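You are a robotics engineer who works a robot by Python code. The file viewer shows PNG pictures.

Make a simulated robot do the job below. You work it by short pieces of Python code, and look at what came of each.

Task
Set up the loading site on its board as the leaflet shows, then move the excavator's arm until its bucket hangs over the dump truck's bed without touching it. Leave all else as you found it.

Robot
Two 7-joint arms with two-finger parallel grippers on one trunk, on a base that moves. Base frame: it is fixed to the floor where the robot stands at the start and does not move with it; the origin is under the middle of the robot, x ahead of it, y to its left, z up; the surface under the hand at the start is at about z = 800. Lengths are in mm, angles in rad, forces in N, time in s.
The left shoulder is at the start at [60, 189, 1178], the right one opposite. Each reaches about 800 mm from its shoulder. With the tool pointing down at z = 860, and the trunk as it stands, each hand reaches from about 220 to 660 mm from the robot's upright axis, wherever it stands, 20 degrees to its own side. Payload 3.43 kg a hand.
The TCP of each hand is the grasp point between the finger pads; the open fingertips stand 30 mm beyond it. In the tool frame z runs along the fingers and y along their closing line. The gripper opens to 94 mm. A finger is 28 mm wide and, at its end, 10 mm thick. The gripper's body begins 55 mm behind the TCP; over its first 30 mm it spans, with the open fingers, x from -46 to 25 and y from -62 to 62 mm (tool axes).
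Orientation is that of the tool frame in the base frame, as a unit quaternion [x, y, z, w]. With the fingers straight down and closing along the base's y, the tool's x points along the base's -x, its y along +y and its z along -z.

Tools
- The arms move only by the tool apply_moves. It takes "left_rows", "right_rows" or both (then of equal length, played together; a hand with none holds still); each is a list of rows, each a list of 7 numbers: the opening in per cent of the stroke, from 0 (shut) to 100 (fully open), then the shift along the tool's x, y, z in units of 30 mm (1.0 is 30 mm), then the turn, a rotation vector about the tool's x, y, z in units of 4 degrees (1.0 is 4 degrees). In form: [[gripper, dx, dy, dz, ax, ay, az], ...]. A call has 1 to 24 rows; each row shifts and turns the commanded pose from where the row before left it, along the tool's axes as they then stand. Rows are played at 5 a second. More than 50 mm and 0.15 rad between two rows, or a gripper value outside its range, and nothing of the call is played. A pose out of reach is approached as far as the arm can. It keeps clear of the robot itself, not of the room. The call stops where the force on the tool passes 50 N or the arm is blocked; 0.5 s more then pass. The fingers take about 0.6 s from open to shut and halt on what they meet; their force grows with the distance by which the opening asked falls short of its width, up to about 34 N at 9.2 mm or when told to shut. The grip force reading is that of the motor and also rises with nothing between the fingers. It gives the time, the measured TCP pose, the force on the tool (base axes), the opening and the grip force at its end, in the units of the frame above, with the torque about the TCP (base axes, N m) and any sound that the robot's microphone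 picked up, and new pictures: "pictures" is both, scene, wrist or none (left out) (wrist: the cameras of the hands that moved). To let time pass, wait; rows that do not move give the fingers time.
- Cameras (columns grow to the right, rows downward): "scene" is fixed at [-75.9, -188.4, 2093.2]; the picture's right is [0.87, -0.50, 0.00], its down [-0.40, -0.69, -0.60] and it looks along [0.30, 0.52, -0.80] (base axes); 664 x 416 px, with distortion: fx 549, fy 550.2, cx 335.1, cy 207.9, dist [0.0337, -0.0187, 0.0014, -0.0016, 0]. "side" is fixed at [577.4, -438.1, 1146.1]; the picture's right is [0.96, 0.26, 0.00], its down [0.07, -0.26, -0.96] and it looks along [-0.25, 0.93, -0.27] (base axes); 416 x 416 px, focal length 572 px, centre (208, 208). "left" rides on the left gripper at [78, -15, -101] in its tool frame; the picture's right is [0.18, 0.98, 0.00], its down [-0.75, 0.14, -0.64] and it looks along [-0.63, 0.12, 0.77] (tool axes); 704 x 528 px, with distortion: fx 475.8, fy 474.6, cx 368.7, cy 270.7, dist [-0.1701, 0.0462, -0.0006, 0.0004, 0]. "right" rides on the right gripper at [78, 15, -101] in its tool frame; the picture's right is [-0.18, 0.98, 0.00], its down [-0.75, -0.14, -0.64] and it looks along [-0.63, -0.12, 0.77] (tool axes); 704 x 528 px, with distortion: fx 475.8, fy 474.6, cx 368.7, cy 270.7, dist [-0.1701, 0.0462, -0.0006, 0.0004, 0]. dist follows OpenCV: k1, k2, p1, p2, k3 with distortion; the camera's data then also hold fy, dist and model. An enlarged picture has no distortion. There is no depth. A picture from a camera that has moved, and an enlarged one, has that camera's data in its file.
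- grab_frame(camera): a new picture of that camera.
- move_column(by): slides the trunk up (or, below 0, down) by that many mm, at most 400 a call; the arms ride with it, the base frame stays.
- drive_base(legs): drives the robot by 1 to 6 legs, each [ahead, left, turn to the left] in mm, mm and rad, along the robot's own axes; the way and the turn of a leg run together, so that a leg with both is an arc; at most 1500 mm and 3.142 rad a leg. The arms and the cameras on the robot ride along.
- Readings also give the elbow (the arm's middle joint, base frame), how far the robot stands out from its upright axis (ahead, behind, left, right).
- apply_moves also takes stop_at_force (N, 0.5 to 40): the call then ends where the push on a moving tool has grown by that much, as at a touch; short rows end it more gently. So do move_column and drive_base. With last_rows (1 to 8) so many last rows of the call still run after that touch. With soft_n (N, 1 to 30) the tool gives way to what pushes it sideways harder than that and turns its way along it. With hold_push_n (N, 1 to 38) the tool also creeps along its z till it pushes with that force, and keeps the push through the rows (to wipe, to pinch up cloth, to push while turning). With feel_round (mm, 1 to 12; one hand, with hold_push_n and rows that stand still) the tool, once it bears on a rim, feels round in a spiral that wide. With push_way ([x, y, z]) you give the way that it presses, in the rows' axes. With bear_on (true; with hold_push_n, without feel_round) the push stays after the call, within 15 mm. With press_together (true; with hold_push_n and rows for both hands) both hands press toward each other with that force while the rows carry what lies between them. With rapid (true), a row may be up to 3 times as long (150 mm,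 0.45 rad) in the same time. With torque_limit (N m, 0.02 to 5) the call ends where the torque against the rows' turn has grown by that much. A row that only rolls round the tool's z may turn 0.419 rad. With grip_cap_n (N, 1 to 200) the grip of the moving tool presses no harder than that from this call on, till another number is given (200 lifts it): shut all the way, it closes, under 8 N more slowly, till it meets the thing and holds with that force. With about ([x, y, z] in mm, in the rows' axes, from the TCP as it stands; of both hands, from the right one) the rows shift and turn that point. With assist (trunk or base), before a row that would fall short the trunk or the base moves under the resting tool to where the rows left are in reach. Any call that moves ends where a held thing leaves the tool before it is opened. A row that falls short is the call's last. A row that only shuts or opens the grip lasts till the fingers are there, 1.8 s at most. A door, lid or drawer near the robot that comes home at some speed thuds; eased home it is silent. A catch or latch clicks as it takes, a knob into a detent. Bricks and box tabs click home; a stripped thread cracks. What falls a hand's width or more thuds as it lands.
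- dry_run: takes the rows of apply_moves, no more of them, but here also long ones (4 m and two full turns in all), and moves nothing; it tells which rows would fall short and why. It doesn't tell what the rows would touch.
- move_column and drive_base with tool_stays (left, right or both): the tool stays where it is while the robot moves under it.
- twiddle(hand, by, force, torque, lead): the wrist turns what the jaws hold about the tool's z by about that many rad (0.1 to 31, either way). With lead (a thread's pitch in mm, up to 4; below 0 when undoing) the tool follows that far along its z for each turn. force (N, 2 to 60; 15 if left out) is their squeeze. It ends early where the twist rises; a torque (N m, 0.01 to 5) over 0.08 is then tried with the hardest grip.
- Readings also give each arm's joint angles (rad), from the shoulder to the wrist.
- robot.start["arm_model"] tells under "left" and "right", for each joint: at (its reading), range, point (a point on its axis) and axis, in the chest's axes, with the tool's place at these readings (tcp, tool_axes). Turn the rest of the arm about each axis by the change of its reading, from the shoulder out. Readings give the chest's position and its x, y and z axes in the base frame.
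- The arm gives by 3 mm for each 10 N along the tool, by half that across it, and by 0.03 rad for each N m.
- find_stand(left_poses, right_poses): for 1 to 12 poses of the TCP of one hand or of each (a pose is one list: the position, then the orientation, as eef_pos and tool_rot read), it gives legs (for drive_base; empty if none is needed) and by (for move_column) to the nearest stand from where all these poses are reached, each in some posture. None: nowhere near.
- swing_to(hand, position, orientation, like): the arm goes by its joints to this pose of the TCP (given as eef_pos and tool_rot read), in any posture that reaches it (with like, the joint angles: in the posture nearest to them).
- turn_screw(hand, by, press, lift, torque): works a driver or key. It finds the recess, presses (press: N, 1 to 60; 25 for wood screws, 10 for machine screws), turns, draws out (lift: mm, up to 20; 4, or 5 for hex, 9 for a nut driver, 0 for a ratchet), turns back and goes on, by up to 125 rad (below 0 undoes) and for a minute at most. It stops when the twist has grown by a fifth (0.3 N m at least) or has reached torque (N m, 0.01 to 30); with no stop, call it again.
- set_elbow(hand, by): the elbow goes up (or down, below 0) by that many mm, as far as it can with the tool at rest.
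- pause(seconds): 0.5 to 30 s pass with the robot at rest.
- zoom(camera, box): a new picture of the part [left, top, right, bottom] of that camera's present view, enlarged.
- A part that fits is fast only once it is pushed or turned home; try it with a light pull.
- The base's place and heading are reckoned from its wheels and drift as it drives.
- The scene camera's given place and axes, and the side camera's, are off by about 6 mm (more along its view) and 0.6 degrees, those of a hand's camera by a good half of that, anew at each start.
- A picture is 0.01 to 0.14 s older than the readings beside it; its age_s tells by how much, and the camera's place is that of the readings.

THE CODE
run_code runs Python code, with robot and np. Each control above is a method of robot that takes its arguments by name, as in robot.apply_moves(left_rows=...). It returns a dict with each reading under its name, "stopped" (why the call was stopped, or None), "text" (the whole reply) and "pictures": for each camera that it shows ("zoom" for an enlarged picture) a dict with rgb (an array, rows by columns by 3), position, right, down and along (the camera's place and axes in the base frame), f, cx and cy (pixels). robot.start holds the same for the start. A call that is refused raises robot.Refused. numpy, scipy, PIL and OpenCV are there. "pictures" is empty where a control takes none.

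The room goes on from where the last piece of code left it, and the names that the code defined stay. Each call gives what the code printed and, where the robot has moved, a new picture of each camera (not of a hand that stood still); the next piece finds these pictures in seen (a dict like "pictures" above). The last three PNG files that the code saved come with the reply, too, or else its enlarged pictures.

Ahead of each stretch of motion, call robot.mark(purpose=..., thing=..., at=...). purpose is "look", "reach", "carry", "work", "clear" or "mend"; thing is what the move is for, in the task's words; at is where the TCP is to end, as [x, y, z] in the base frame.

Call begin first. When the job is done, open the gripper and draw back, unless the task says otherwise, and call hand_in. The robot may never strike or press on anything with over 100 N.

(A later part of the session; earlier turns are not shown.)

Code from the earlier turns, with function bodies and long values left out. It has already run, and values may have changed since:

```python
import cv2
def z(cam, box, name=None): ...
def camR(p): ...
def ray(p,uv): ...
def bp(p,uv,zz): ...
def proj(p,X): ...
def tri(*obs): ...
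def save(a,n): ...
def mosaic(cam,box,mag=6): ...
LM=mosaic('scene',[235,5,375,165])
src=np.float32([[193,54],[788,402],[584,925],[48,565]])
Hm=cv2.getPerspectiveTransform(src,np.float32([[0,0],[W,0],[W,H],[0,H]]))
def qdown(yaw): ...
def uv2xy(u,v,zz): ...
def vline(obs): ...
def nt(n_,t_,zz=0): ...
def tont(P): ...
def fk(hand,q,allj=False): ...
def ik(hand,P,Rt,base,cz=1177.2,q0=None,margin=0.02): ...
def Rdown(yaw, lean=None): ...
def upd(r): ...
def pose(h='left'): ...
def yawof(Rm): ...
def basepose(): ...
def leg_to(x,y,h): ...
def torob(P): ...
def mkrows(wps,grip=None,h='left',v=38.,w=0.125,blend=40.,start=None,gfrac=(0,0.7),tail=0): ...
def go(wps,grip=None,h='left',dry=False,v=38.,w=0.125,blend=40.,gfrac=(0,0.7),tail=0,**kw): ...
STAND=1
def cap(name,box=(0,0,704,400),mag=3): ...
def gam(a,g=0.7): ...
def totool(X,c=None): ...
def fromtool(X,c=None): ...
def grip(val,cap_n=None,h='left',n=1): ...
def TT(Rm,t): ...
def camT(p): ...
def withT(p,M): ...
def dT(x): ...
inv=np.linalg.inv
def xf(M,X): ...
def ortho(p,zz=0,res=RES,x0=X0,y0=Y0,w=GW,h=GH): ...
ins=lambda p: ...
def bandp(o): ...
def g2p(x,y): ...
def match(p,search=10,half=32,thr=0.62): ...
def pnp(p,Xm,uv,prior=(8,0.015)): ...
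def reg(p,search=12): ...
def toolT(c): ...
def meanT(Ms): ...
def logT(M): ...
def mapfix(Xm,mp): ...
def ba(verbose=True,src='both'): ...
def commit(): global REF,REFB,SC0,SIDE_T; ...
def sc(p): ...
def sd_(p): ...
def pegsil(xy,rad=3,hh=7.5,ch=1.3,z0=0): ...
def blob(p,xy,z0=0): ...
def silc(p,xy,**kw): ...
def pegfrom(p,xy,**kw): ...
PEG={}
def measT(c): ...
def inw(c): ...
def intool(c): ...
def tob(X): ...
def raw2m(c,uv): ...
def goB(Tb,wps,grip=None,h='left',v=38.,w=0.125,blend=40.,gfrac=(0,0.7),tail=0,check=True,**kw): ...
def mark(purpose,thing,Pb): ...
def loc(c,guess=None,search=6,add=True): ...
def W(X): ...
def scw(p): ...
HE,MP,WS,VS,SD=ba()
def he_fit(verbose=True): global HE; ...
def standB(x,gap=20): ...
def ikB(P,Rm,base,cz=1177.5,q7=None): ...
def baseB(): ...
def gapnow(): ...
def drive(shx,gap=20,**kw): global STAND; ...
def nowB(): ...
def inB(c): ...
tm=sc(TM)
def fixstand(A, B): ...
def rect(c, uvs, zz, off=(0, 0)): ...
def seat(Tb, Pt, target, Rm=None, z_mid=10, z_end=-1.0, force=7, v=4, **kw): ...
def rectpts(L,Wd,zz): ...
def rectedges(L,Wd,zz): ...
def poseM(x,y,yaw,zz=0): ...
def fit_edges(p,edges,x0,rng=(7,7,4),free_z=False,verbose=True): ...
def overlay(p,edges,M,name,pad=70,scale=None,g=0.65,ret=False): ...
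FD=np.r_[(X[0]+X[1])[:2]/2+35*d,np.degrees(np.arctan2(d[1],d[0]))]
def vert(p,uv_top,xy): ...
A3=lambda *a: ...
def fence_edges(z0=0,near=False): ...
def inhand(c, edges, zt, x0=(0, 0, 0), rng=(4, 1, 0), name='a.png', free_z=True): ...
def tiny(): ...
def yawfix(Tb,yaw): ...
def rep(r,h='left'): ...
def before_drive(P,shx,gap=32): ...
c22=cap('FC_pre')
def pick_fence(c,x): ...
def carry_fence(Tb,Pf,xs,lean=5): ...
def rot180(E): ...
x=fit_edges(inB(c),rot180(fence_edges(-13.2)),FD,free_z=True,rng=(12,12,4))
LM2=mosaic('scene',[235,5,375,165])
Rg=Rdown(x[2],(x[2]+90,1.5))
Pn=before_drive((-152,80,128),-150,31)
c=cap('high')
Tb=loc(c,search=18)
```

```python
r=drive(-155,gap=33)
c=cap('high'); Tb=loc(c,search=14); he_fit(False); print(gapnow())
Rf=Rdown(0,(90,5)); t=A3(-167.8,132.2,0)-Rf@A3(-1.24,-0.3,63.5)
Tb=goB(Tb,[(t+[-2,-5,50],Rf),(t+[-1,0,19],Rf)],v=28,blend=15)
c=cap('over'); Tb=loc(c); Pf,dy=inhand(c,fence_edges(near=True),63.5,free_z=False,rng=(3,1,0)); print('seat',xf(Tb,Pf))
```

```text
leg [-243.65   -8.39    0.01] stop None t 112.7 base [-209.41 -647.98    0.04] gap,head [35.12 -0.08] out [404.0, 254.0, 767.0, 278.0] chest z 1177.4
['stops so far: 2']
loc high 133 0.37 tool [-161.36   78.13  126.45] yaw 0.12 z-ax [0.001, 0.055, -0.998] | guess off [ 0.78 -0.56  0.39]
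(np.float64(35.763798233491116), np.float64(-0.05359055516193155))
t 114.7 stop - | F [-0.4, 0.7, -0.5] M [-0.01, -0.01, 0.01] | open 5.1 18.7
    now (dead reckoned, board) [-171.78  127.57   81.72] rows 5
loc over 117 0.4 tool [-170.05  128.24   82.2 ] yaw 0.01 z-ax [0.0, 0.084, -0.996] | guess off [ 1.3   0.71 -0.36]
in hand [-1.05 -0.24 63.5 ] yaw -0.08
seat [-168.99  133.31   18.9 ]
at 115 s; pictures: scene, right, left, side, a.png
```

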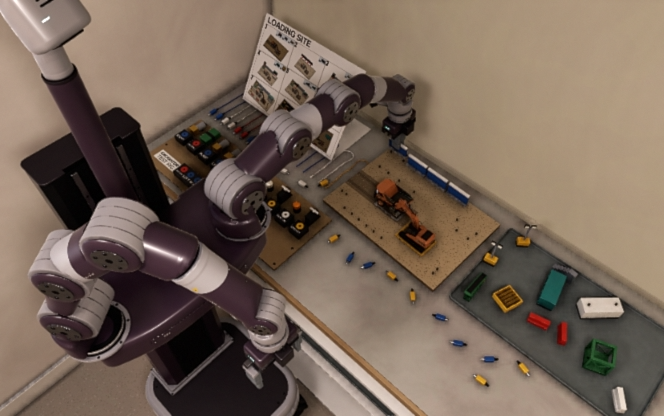

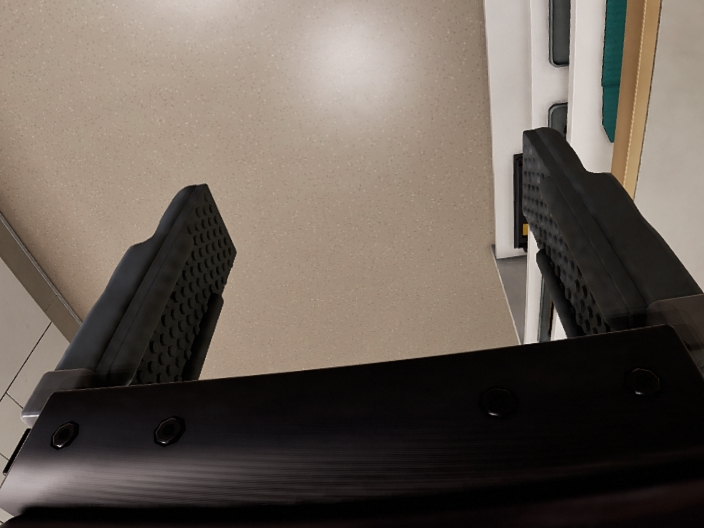

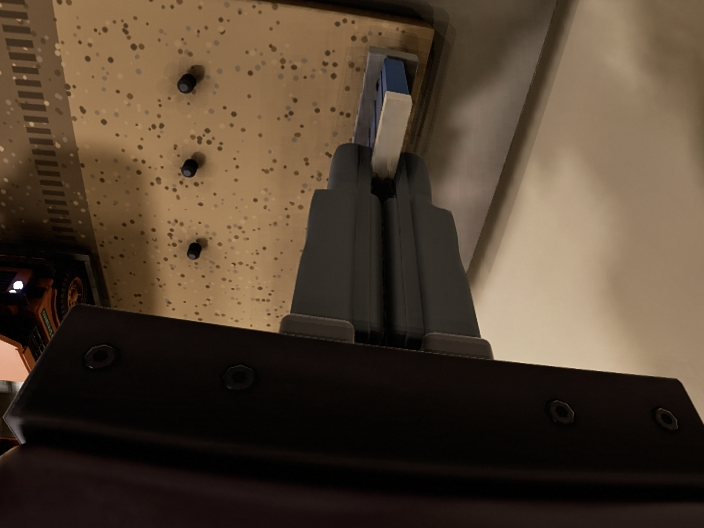

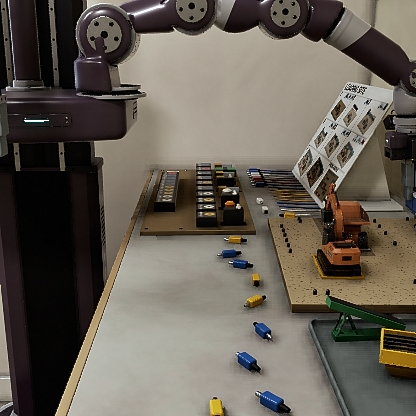

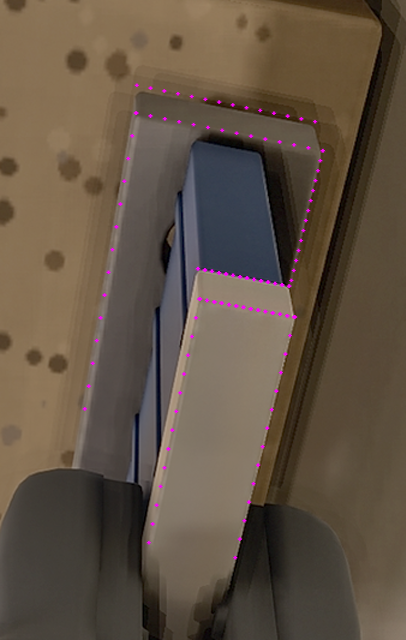

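```python
Tb=seat(Tb,Pf,(-167.8,132.3,0),Rm=yawfix(Tb,0.1),z_end=-3.5)
c=cap('down'); Tb=loc(c); print('seat',xf(Tb,Pf))
LF2=cv2.warpPerspective(((LM['rgb'].astype(float)+LM2['rgb'])/2).astype(np.uint8),Hm if False else cv2.getPerspectiveTransform(src,np.float32([[0,0],[3600,0],[3600,3150],[0,3150]])),(3600,3150),flags=cv2.INTER_LANCZOS4)
LF2=gam(LF2,0.6)
save(np.vstack([LF2[320:1240,2360:3520],LF2[1250:2170,60:1220]])[::1,::1][:, :],'x.png')
save(cv2.resize(np.hstack([LF2[320:1240,2360:3520],LF2[1250:2170,60:1220]]),None,fx=0.7,fy=0.7,interpolation=cv2.INTER_AREA),'a.png')
save(cv2.resize(LF2[1250:2190,1200:3520],None,fx=0.7,fy=0.7,interpolation=cv2.INTER_AREA),'b.png')
save(LF2[2200:3100,1200:2360],'c.png')
```

```text
seat point now [-168.99  133.31   18.9 ]
t 116.5 stop - | F [0.0, 0.9, 4.5] M [-0.02, -0.01, -0.02] | open 5.1 19.2
    now (dead reckoned, board) [-168.21  128.15   62.8 ] rows 8
loc down 96 0.5 tool [-168.59  127.41   62.52] yaw 0.01 z-ax [0.001, 0.086, -0.996] | guess off [0.74 0.69 0.24]
seat [-167.48  132.61   -0.76]
at 117 s; pictures: scene, left, side, a.png, b.png, c.png
```

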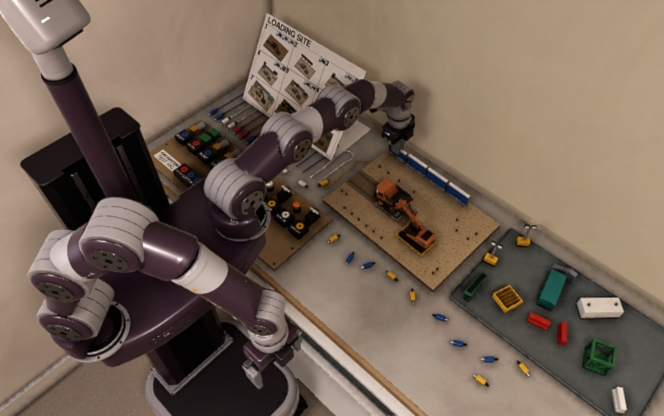

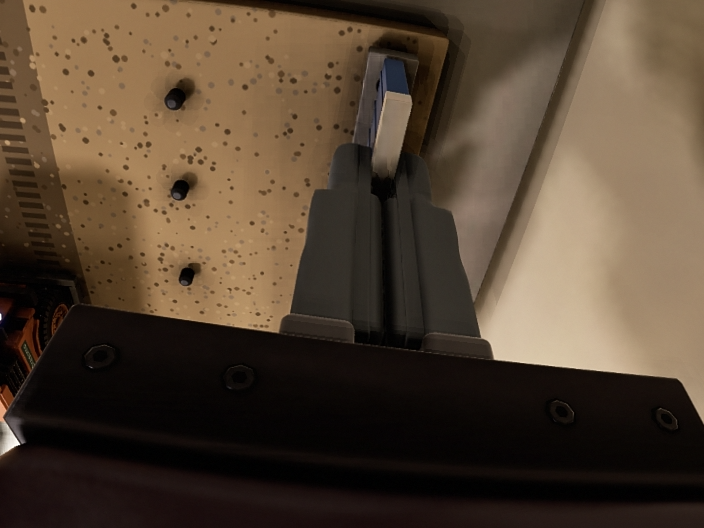

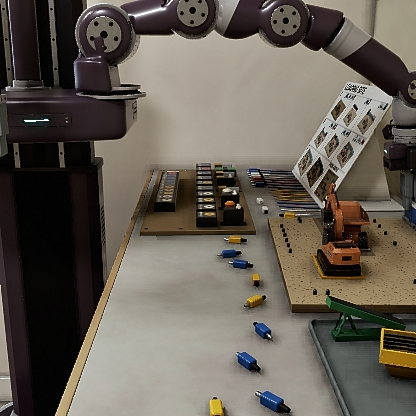

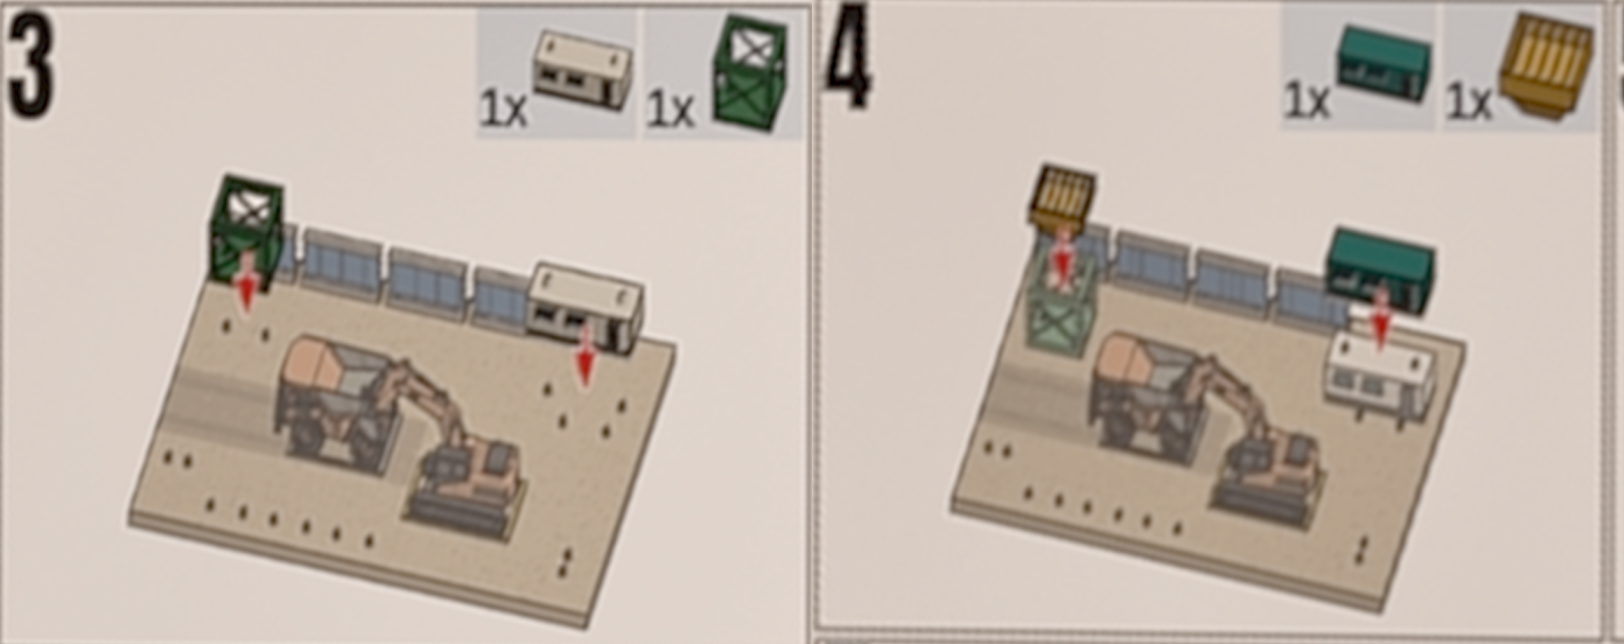

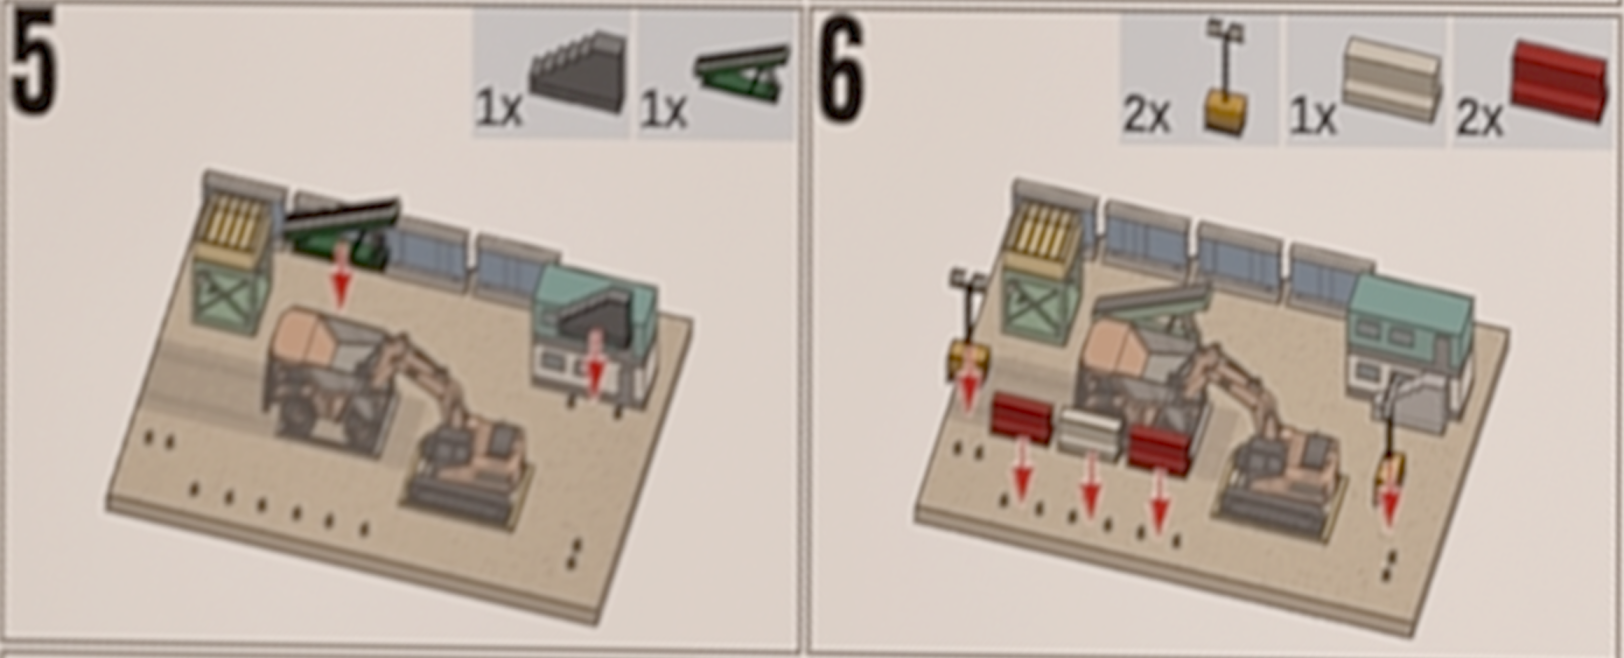

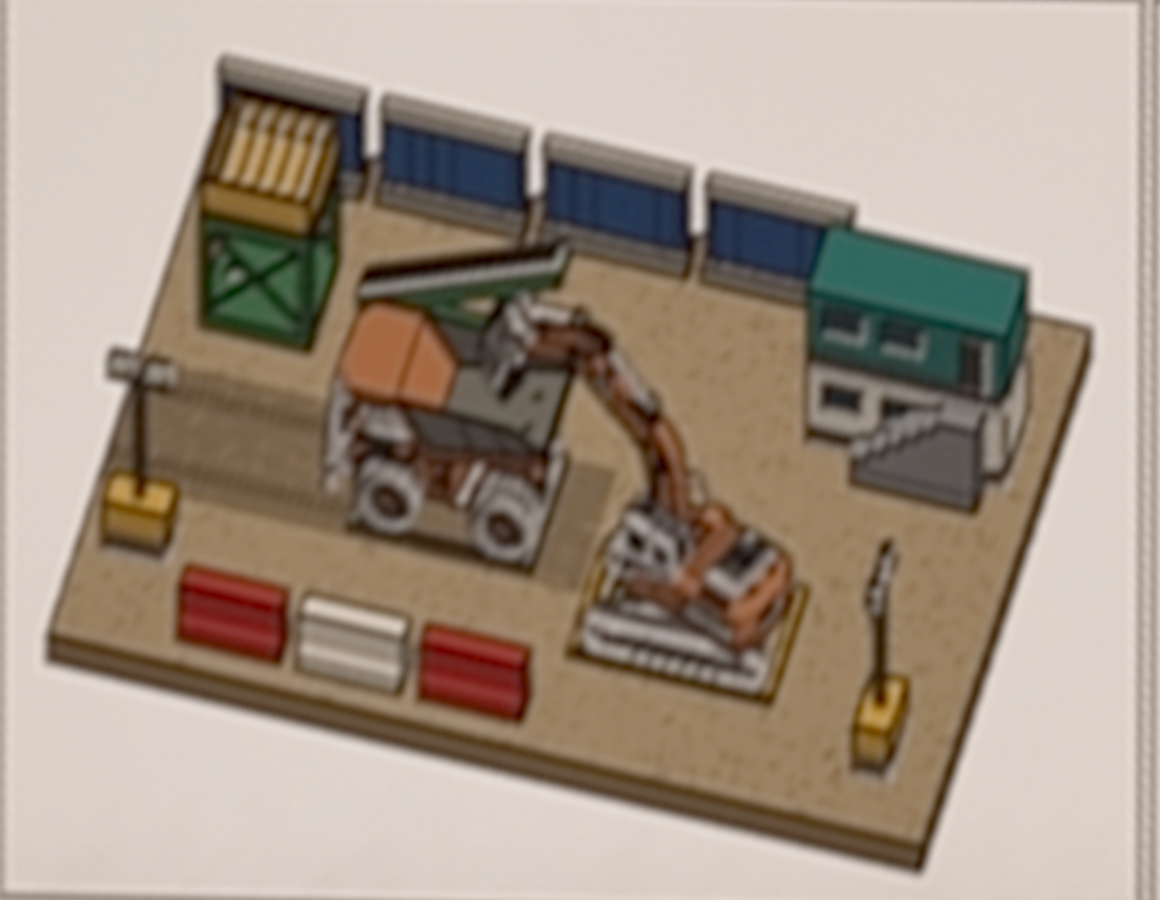

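```python
TM3=mosaic('scene',[440,215,664,416]); tm3=sc(TM3)
for zz in [26,30,34]:
    X=bp(tm,[(837,492),(1062,489),(1091,574),(864,578)],zz); pg=bp(tm,[(885,530),(1046,527)],zz+4)
    print(zz,X.mean(0),np.linalg.norm(X[1]-X[0]),np.linalg.norm(X[2]-X[1]),np.degrees(np.arctan2(*(X[1]-X[0]+X[2]-X[3])[1::-1])),'pegs',np.linalg.norm(pg[1]-pg[0]),pg.mean(0))
def height(p,uv_top,uv_bot,z0=-12.5): B=bp(p,uv_bot,z0); return vert(p,uv_top,B[:2])-z0,B
print('cabin h',height(tm,(864,578),(832,617)),height(tm,(1091,574),(1057,613)))
print('frame h',height(tm,(888,845),(843,903)),height(tm,(1036,896),(980,953)))
print('teal h',height(tm,(596,490),(572,528)),height(tm,(688,532),(661,571)))
print('stairs h',height(tm,(805,367),(772,410)))
for zz in [44,48]:
    X=bp(tm,[(888,845),(1036,896),(1051,779),(911,732)],zz); print('frame',X.mean(0),np.linalg.norm(X[1]-X[0]),np.linalg.norm(X[2]-X[1]),np.degrees(np.arctan2(*(X[1]-X[0]+X[2]-X[3])[1::-1])))
print('frame hole',bp(tm,(878,846),-5))
c22b=inB(c22); save(gam(c22['rgb'][450:1100,0:1300],0.6),'a.png')
```

```text
26 [538.07 108.03  26.  ] 95.72372151777584 39.544865111052545 46.7074187666425 pegs 67.87403169529617 [537.62 107.54  30.  ]
30 [538.05 105.07  30.  ] 95.41767908929953 39.418434521430015 46.70741876664257 pegs 67.65633269350992 [537.6  104.58  34.  ]
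34 [538.02 102.11  34.  ] 95.11163666082307 39.2920039318074 46.70741876664248 pegs 67.43863369172361 [537.57 101.61  38.  ]
cabin h (np.float64(37.12144426198415), array([519.6 ,  60.53, -12.5 ])) (np.float64(35.93022605282522), array([585.52, 130.81, -12.5 ]))
frame h (np.float64(55.467924898664705), array([589.16, -47.77, -12.5 ])) (np.float64(58.12036838949962), array([638.17, -26.91, -12.5 ]))
teal h (np.float64(34.91263968772637), array([418.7 ,  17.16, -12.5 ])) (np.float64(36.285140781139035), array([456.92,  27.04, -12.5 ]))
stairs h (np.float64(39.25516498635261), array([447.99, 130.38, -12.5 ]))
frame [602.31 -12.88  44.  ] 55.328340744265425 51.75836811607697 24.043011171810807
frame [602.07 -15.49  48.  ] 55.14886599666084 51.590473689295 24.043011171810846
frame hole [586.14 -20.94  -5.  ]
at 117 s; pictures: a.png
```

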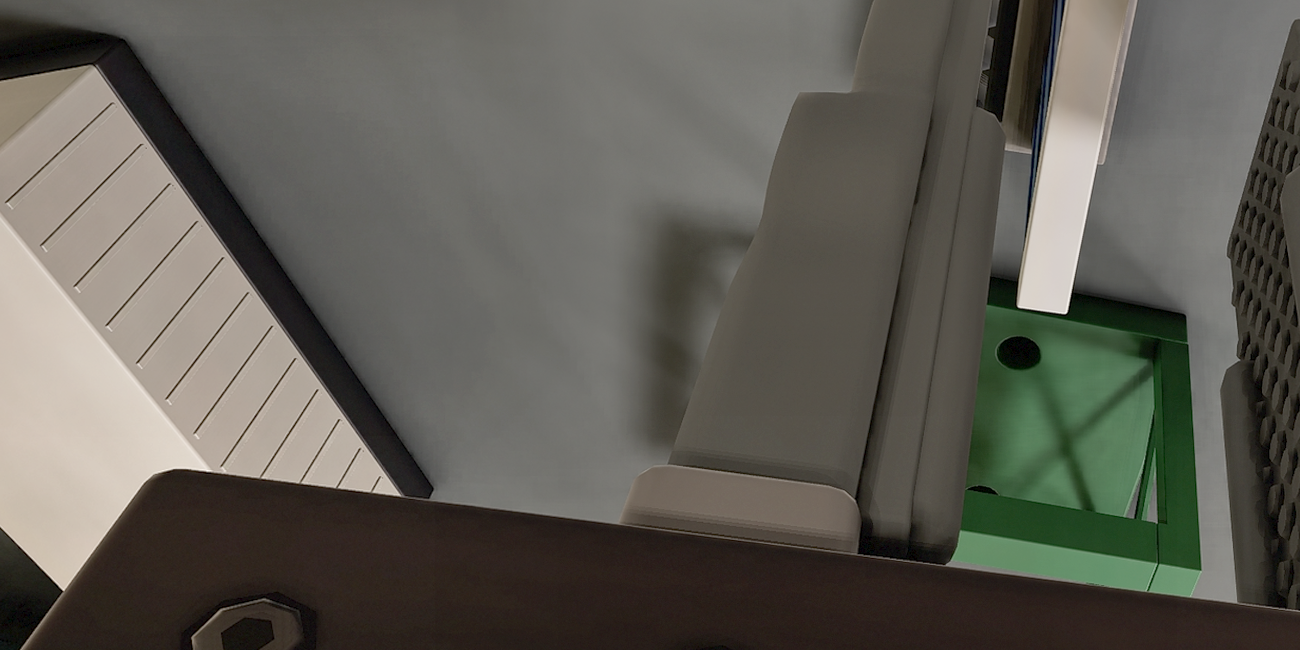

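```python
mark('clear','fence panel',(-168,110,125))
r=grip(32)
WC=A3(538,110,46.7)
mark('reach','white cabin',(WC[0],WC[1],40))
Pn=before_drive((WC[0]-20,WC[1]-20,130),475,37); print(Pn)
Tb=goB(Tb,[(Tb[:3,3]+[0,-4,50],Tb[:3,:3]),(Pn,Rdown(WC[2]))],grip=66,gfrac=(0.4,1),v=36,w=0.14,blend=22)
r=drive(475,gap=37)
c=cap('WC_high'); print(nowB()[:3,3])
def box_edges(L,Wd,Hh,z0=0,vis=('top','nearbot')):
    E=rectedges(L,Wd,Hh+z0)
    if 'nearbot' in vis: E.append((A3(L/2,-Wd/2,z0),A3(L/2,Wd/2,z0)))
    return E
CE=rectedges(96,40,23.5)
x=fit_edges(inB(c),CE,WC,free_z=True,rng=(12,12,4)); overlay(inB(c),CE,poseM(*x),'a.png',pad=110)
```

```text
t 117.5 stop - | F [0.2, 0.4, -0.5] M [0.01, 0.0, -0.01] | open 30.1 0.1
[-112.46   67.55  130.  ]
t 120.1 stop - | F [-0.5, 0.1, -0.1] M [0.04, 0.02, -0.03] | open 61.9 0.0
    now (dead reckoned, board) [-111.71   66.13  127.59] rows 10
leg [631.53  -1.01   0.  ] stop None t 123.7 base [ 425.96 -624.65    0.04] gap,head [35.63  0.35] out [403.0, 247.0, 759.0, 278.0] chest z 1175.9
['stops so far: 2']
[513.12  90.63 127.74]
fit [534.3  107.45  47.14   2.44] score 2.0 moved [-3.7  -2.55  0.44]
at 124 s; pictures: scene, right, left, side, a.png
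```

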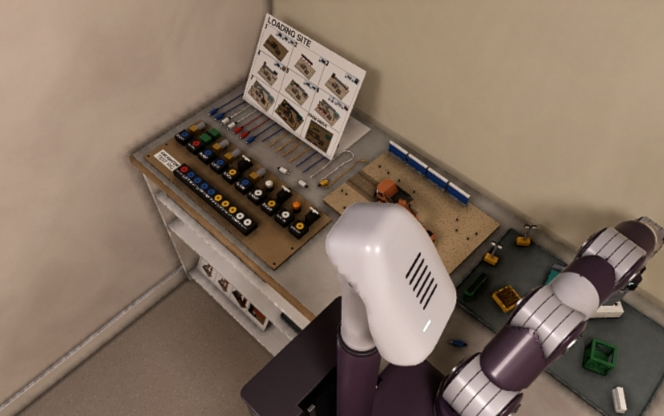

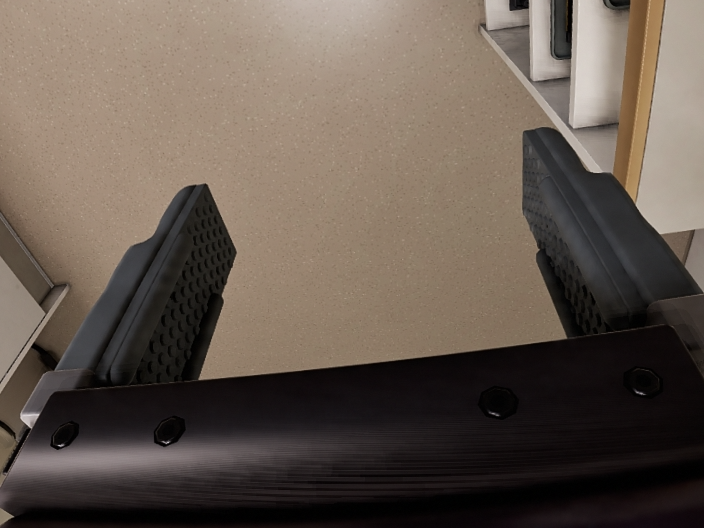

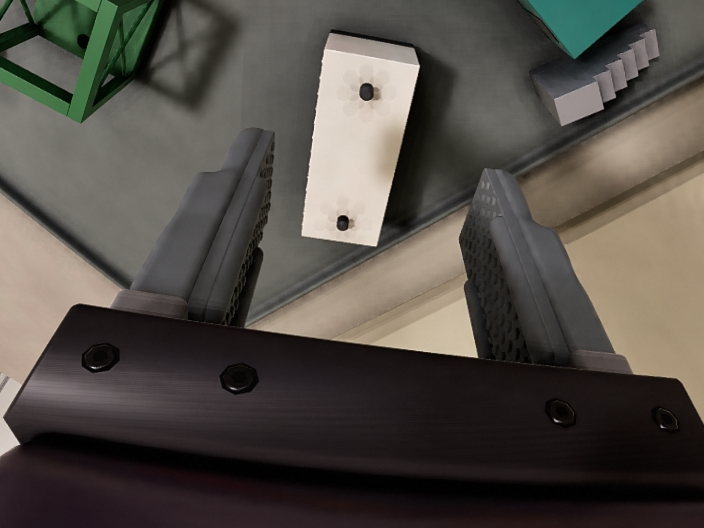

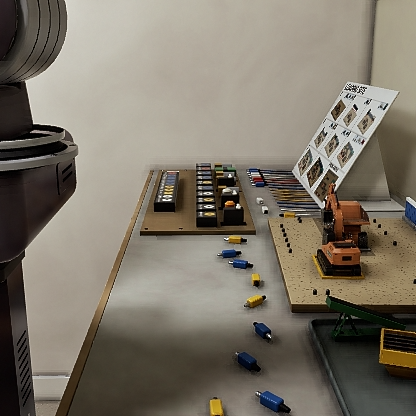

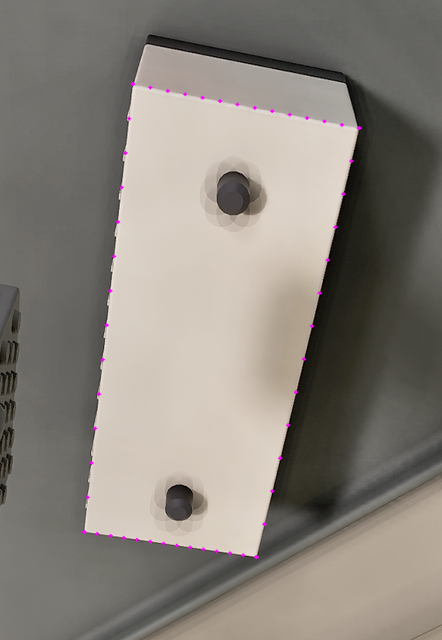

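```python
mark('reach','white cabin',(x[0],x[1],41))
Tb=inv(WS[STAND])@measT(c); Rg=Rdown(x[2])
Tb=goB(Tb,[((x[0],x[1],72),Rg),((x[0],x[1],41),None)],grip=58,v=26,blend=14)
grip(0,20)
c=cap('grip'); Tb=inv(WS[STAND])@measT(c); print(Tb[:3,3],Tb[:3,2])
def near_box(L,Wd,Hh,x0=17):
    return [(A3(x0,-Wd/2,Hh),A3(L/2,-Wd/2,Hh)),(A3(x0,Wd/2,Hh),A3(L/2,Wd/2,Hh)),(A3(L/2,-Wd/2,Hh),A3(L/2,Wd/2,Hh))]
Pc,dy=inhand(c,near_box(96,40,38),Tb[2,3]+12.5,rng=(5,2,0))
```

```text
t 125.2 stop - | F [-0.9, 0.2, -0.3] M [0.0, 0.04, 0.01] | open 55.0 0.1
    now (dead reckoned, board) [535.33 107.25  41.79] rows 6
t 126.1 stop - | F [-0.4, -0.7, 0.6] M [0.0, -0.02, 0.01] | open 39.4 19.4
[535.87 107.18  41.91] [-0. -0. -1.]
in hand [ 5.   -0.24 53.47] yaw -0.0
at 126 s; pictures: scene, left, side, a.png
```

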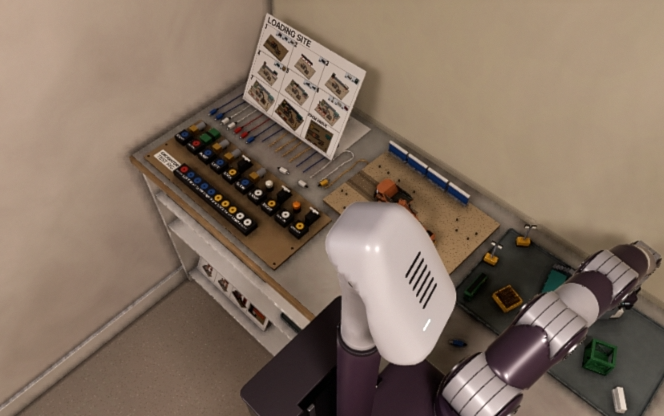

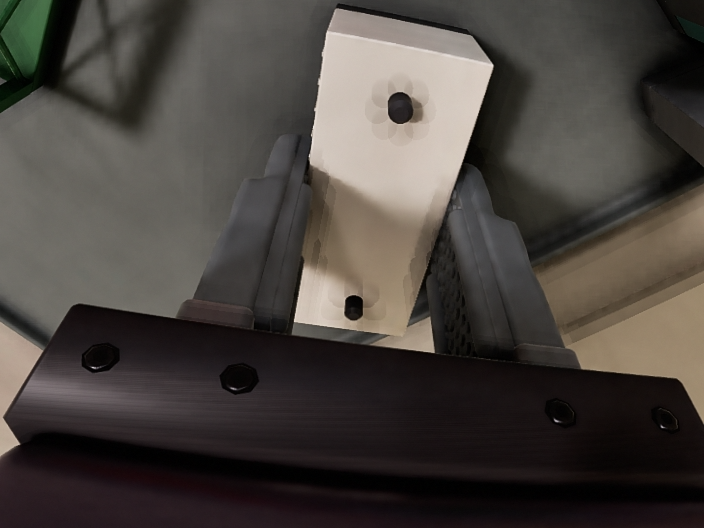

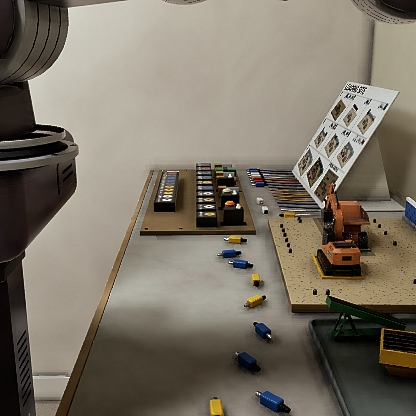

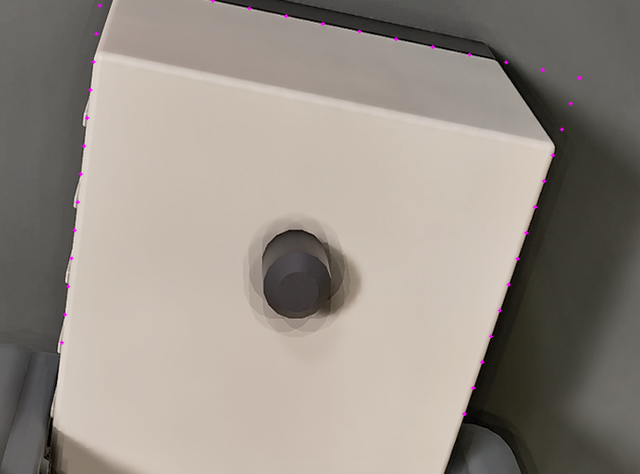

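```python
def cabin_edges(L=96,Wd=40,Hh=38):
    return near_box(L,Wd,Hh)+[(A3(-L/2,-Wd/2,Hh),A3(-L/2,Wd/2,Hh))]*2
Pc,dy=inhand(c,cabin_edges(),53.5,x0=(-0.5,0,0),rng=(2,1,0),name='b.png')
mark('carry','white cabin',(148.3,72.6,54))
Pn=before_drive((150,72,140),290,38); print(Pn)
Tb=goB(Tb,[(Tb[:3,3]+[0,-2,45],Tb[:3,:3]),((440,85,125),Rdown(125)),(Pn,Rdown(180))],v=36,w=0.14,blend=25)
r=drive(290,gap=38)
c=cap('high'); Tb=loc(c,search=16); he_fit(False); print(gapnow())
m=mosaic('scene',[440,170,520,250]); save(cv2.resize(gam(m['rgb'],0.6),None,fx=1.5,fy=1.5,interpolation=cv2.INTER_CUBIC),'c.png')
```

```text
in hand [-0.29 -0.25 53.39] yaw -0.03
[333.58  80.9  140.  ]
t 131.2 stop - | F [-1.3, 0.7, -1.2] M [0.0, -0.01, -0.02] | open 39.1 19.2
    now (dead reckoned, board) [333.06  80.78 136.8 ] rows 20
leg [-188.09   -1.83   -0.01] stop None t 133.2 base [ 239.52 -633.46    0.04] gap,head [37.44 -0.11] out [402.0, 254.0, 755.0, 278.0] chest z 1177.3
['stops so far: 2']
loc high 101 0.23 tool [154.14  73.95 138.08] yaw 179.23 z-ax [0.004, 0.003, -1.0] | guess off [4.47 2.55 0.22]
(np.float64(35.50468711262067), np.float64(-0.46401581112653595))
at 133 s; pictures: scene, right, left, side, b.png, c.png
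```

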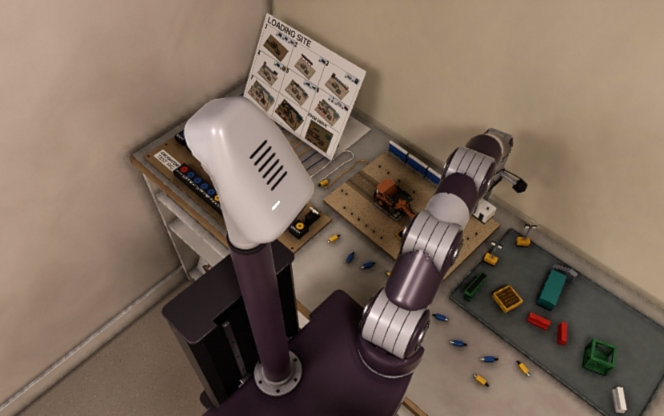

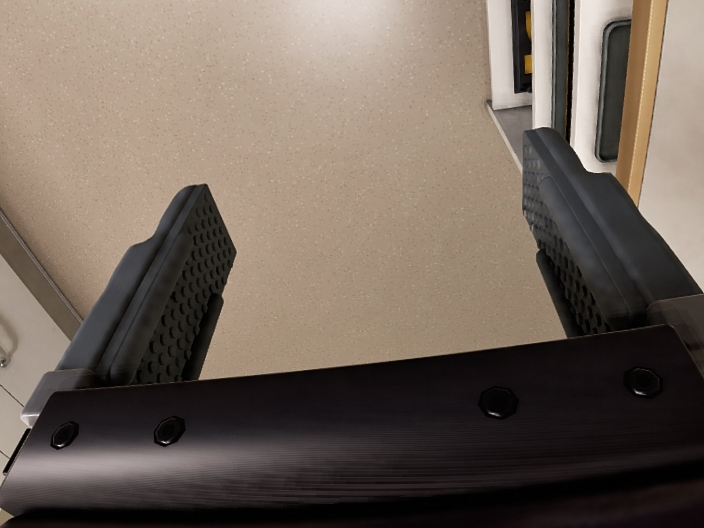

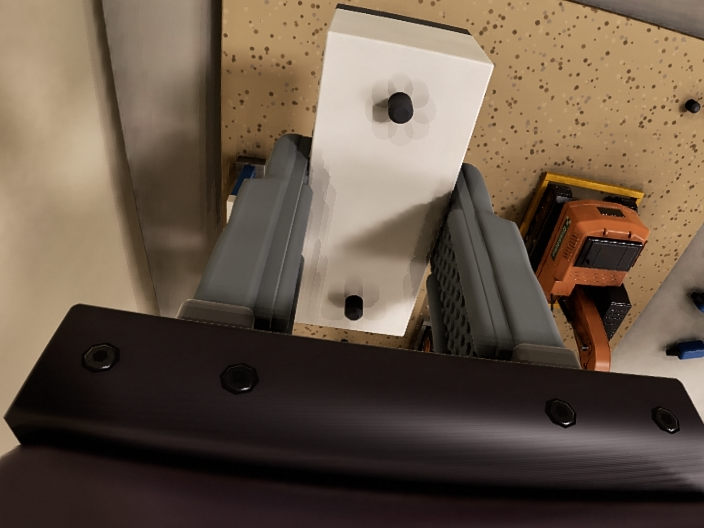

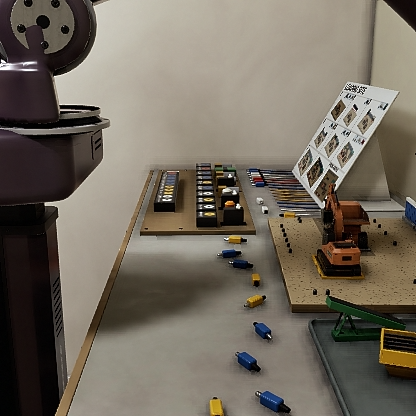

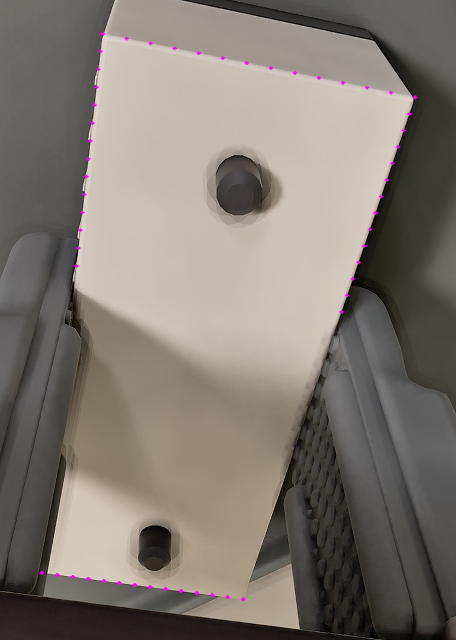

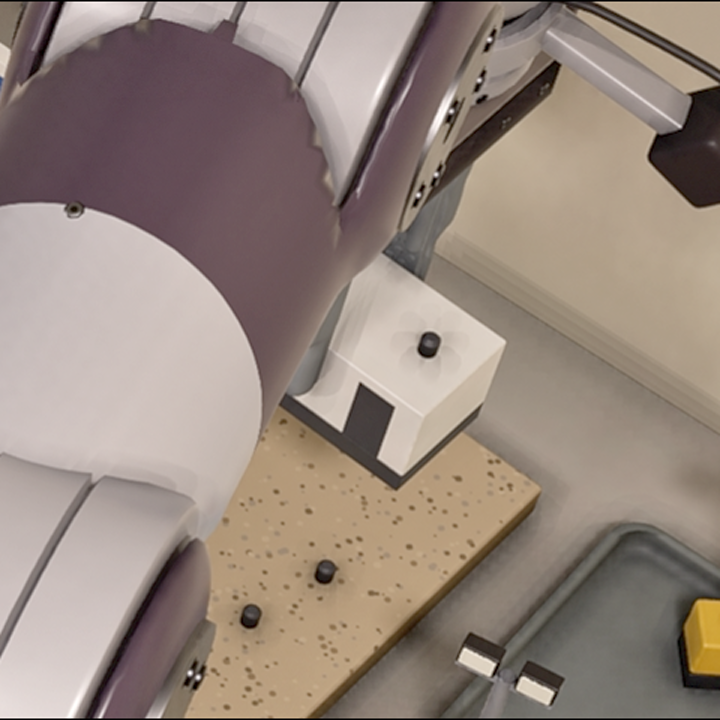

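```python
def pc(a,b): return (PEG[a]+PEG[b])/2
def place(Tb,Pt,target,Rm,pre=15,z_end=-3.5,force=7,via=None,z0=0):
    t=A3(target[0],target[1],z0)-Rm@Pt
    wps=([] if via is None else via)+[(t+[0,0,pre],Rm)]
    Tb=goB(Tb,wps,v=28,blend=14)
    c=cap('over'); T2=loc(c)
    if T2 is None: raise RuntimeError('no loc')
    s=xf(T2,Pt); print('seat over',s)
    assert np.linalg.norm(s[:2]-target[:2])<6
    Tb=goB(T2,[(t+[0,0,min(10,pre-3)],Rm),(t+[0,0,z_end],None)],v=4,blend=1,stop_at_force=force,check=False)
    c=cap('down'); T3=loc(c); Tb=Tb if T3 is None else T3; print('seat',xf(Tb,Pt))
    return Tb
print(pc('caa','cab'))
Tb=place(Tb,Pc,pc('caa','cab'),Rdown(180.08))
m=mosaic('scene',[440,180,510,250]); save(cv2.resize(gam(m['rgb'],0.6),None,fx=1.4,fy=1.4,interpolation=cv2.INTER_CUBIC),'c.png')
```

```text
[148.24  72.58]
t 134.7 stop - | F [-0.3, -0.6, -0.8] M [-0.06, 0.01, -0.01] | open 39.1 19.6
    now (dead reckoned, board) [150.23  72.19  68.96] rows 5
loc over 71 0.31 tool [149.1   72.44  67.4 ] yaw -179.79 z-ax [-0.002, 0.001, -1.0] | guess off [-0.23 -0.21 -1.07]
seat over [148.7   72.75  14.01]
t 136.3 stop - | F [-0.3, 4.0, 4.9] M [-0.06, 0.11, -0.07] | open 39.1 19.9
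    now (dead reckoned, board) [147.88  73.66  51.89] rows 7
loc down 66 0.38 tool [148.72  72.07  53.19] yaw -179.87 z-ax [0.001, 0.003, -1.0] | guess off [ 0.35 -1.31  0.15]
seat [148.47  72.46  -0.2 ]
at 136 s; pictures: scene, left, side, c.png
```

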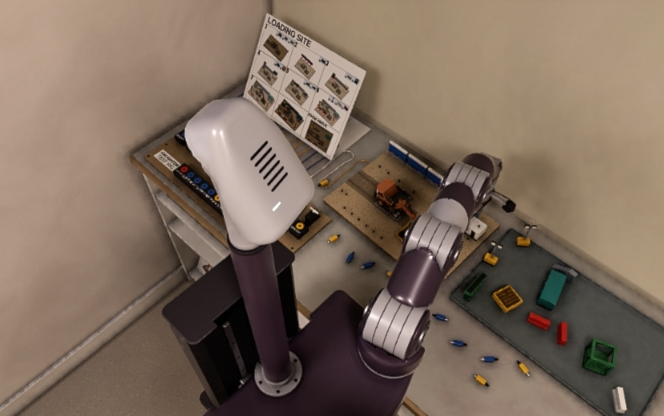

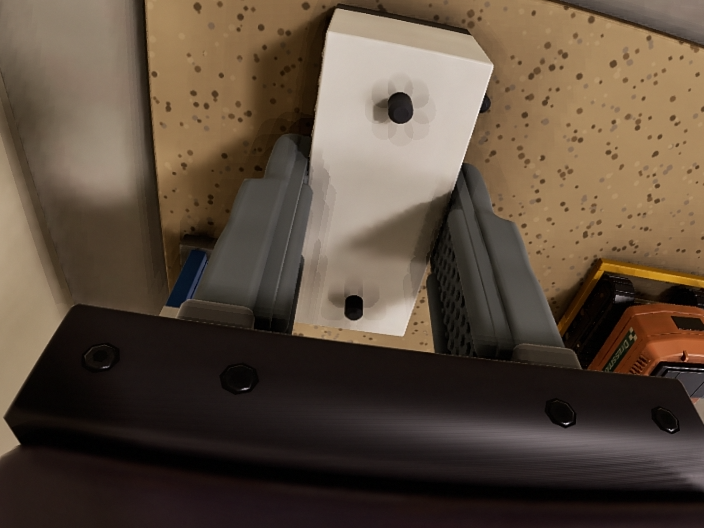

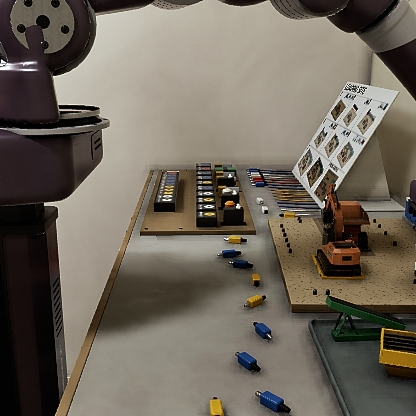

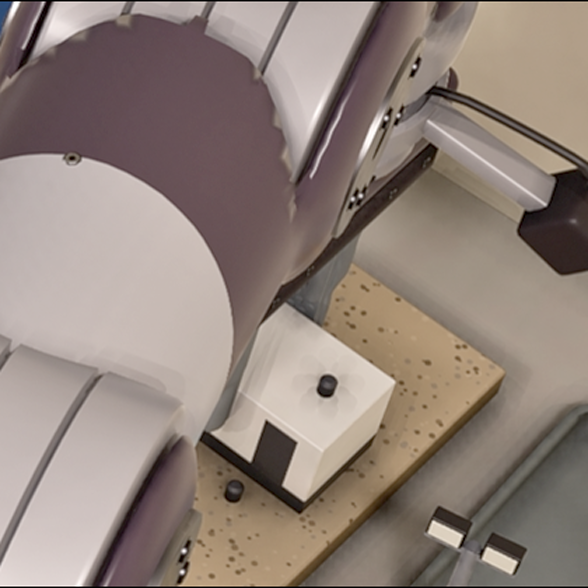

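```python
mark('clear','white cabin',(160,65,125))
r=grip(58)
FR=A3(602.3,-12.7,24.0)
mark('reach','green frame',(FR[0],FR[1],60))
Tb=goB(Tb,[(Tb[:3,3]+[0,-2,75],Tb[:3,:3]),((400,20,130),Rdown(193)),((FR[0],FR[1],108),Rdown(204))],grip=76,gfrac=(0.3,0.9),v=40,blend=35)
c=cap('FR_high')
RE=rectedges(55.3,52,44)
x=fit_edges(inB(c),RE,FR,free_z=False,rng=(4,4,2)); overlay(inB(c),RE,poseM(*x),'a.png',pad=130)
```

```text
t 137.8 stop - | F [-0.8, 0.2, 0.0] M [-0.01, -0.01, 0.02] | open 54.6 0.1
t 142.3 stop - | F [0.0, 0.4, -0.3] M [0.01, -0.03, 0.0] | open 71.0 0.1
    now (dead reckoned, board) [600.05 -14.37 107.54] rows 16
fit [606.3   -9.82  23.  ] score 0.88 moved [ 4.    2.88 -1.  ]
at 142 s; pictures: scene, left, side, a.png
```

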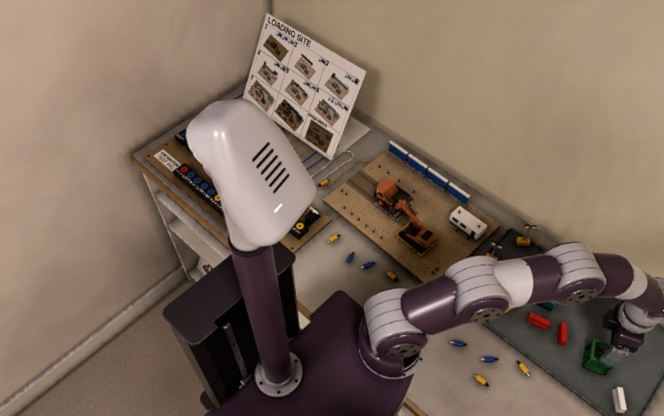

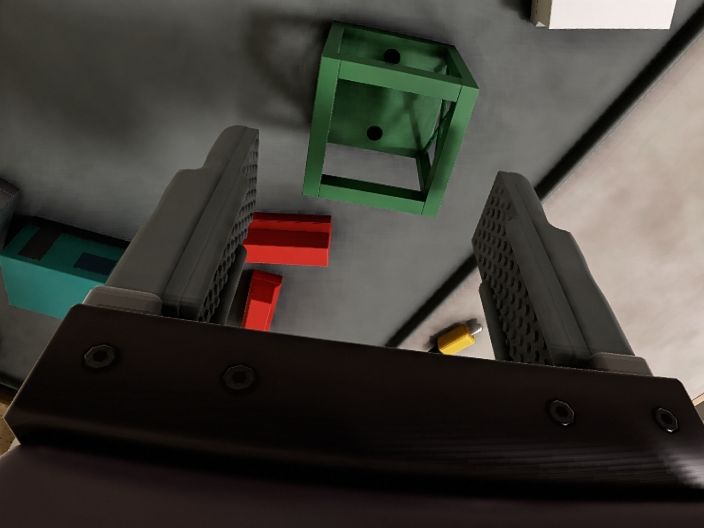

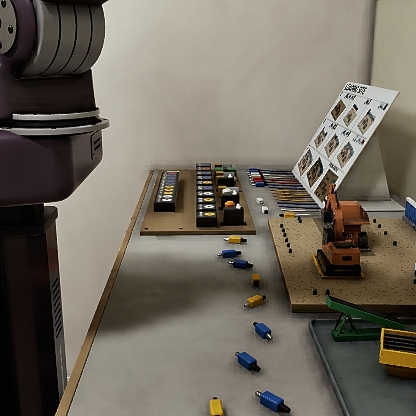

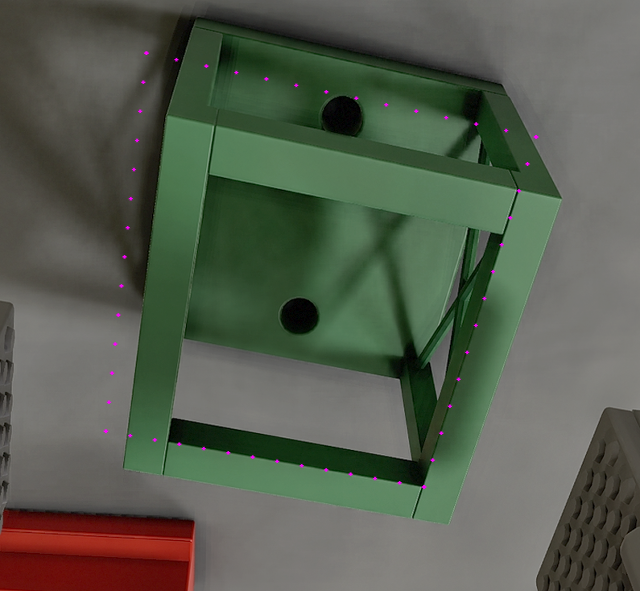

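```python
def r2m(c,uv): return np.atleast_2d(raw2m(c,uv))
cr=r2m(c,[(322,56),(479,89),(437,216),(304,194)])
for zz in [44,46]: ctr,y1,y2=rect(c,cr,zz)
for zz in [-6,-4]: Hs=bp(inB(c),r2m(c,[(392,56),(374,133)]),zz); print(Hs,np.linalg.norm(Hs[0]-Hs[1]),Hs.mean(0))
print('vs scene',tri((inB(c),cr[1]),(tm,(1036,896))),tri((inB(c),cr[3]),(tm,(911,732))))
ctr,y1,y2=rect(c,cr,45)
RE=rectedges(55,52,45)
x=fit_edges(inB(c),RE,[ctr[0],ctr[1],y1-180],free_z=True,rng=(0,0,0)); overlay(inB(c),RE,poseM(*x),'a.png',pad=60,scale=0.8)
```

```text
centre [602.49 -16.92  44.  ] len 54.03 wid 54.23 yaw 203.36 203.03
centre [603.23 -16.34  46.  ] len 53.36 wid 53.56 yaw 203.36 203.03
[[619.67  -9.5   -6.  ]
 [585.46 -23.58  -6.  ]] 37.0016146823474 [602.57 -16.54  -6.  ]
[[620.07  -9.13  -4.  ]
 [586.18 -23.08  -4.  ]] 36.65122317535479 [603.13 -16.1   -4.  ]
vs scene (array([637.58, -29.18,  49.01]), [1.0, 1.0]) (array([568.55,  -2.01,  47.15]), [0.3, 0.3])
centre [602.86 -16.63  45.  ] len 53.69 wid 53.9 yaw 203.36 203.03
fit [600.98 -15.67  22.84  -2.3 ] score 0.99 moved [-1.88  0.96 -0.51]
at 142 s; pictures: a.png
```

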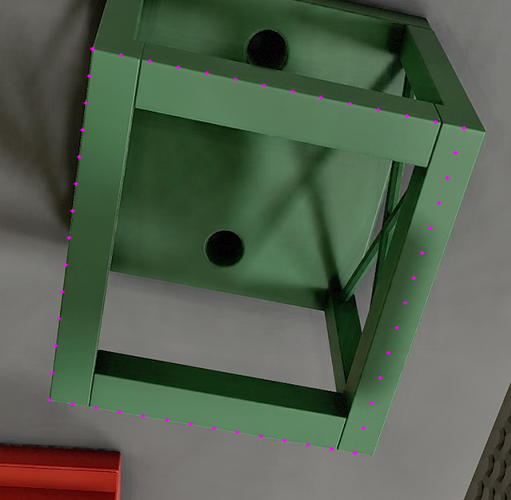

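```python
mark('reach','green frame',(603.2,-16.3,61))
Tb=inv(WS[STAND])@measT(c); Rg=Rdown(203.2)
Tb=goB(Tb,[((603.2,-16.3,84),Rg),((603.2,-16.3,61),None)],grip=72,v=22,blend=10)
grip(0,20)
c=cap('grip'); Tb=inv(WS[STAND])@measT(c); print(Tb[:3,3],Tb[:3,2])
save(gam(c['rgb'][0:950,750:1750],0.6),'a.png')
```

```text
t 143.5 stop - | F [0.0, -1.1, 1.5] M [-0.02, 0.01, -0.01] | open 68.0 0.0
    now (dead reckoned, board) [604.77 -15.48  61.68] rows 5
t 144.5 stop - | F [0.0, -0.3, -0.2] M [0.02, -0.02, -0.03] | open 53.2 19.7
[604.27 -15.88  60.61] [-0. -0. -1.]
at 145 s; pictures: scene, left, side, a.png
```

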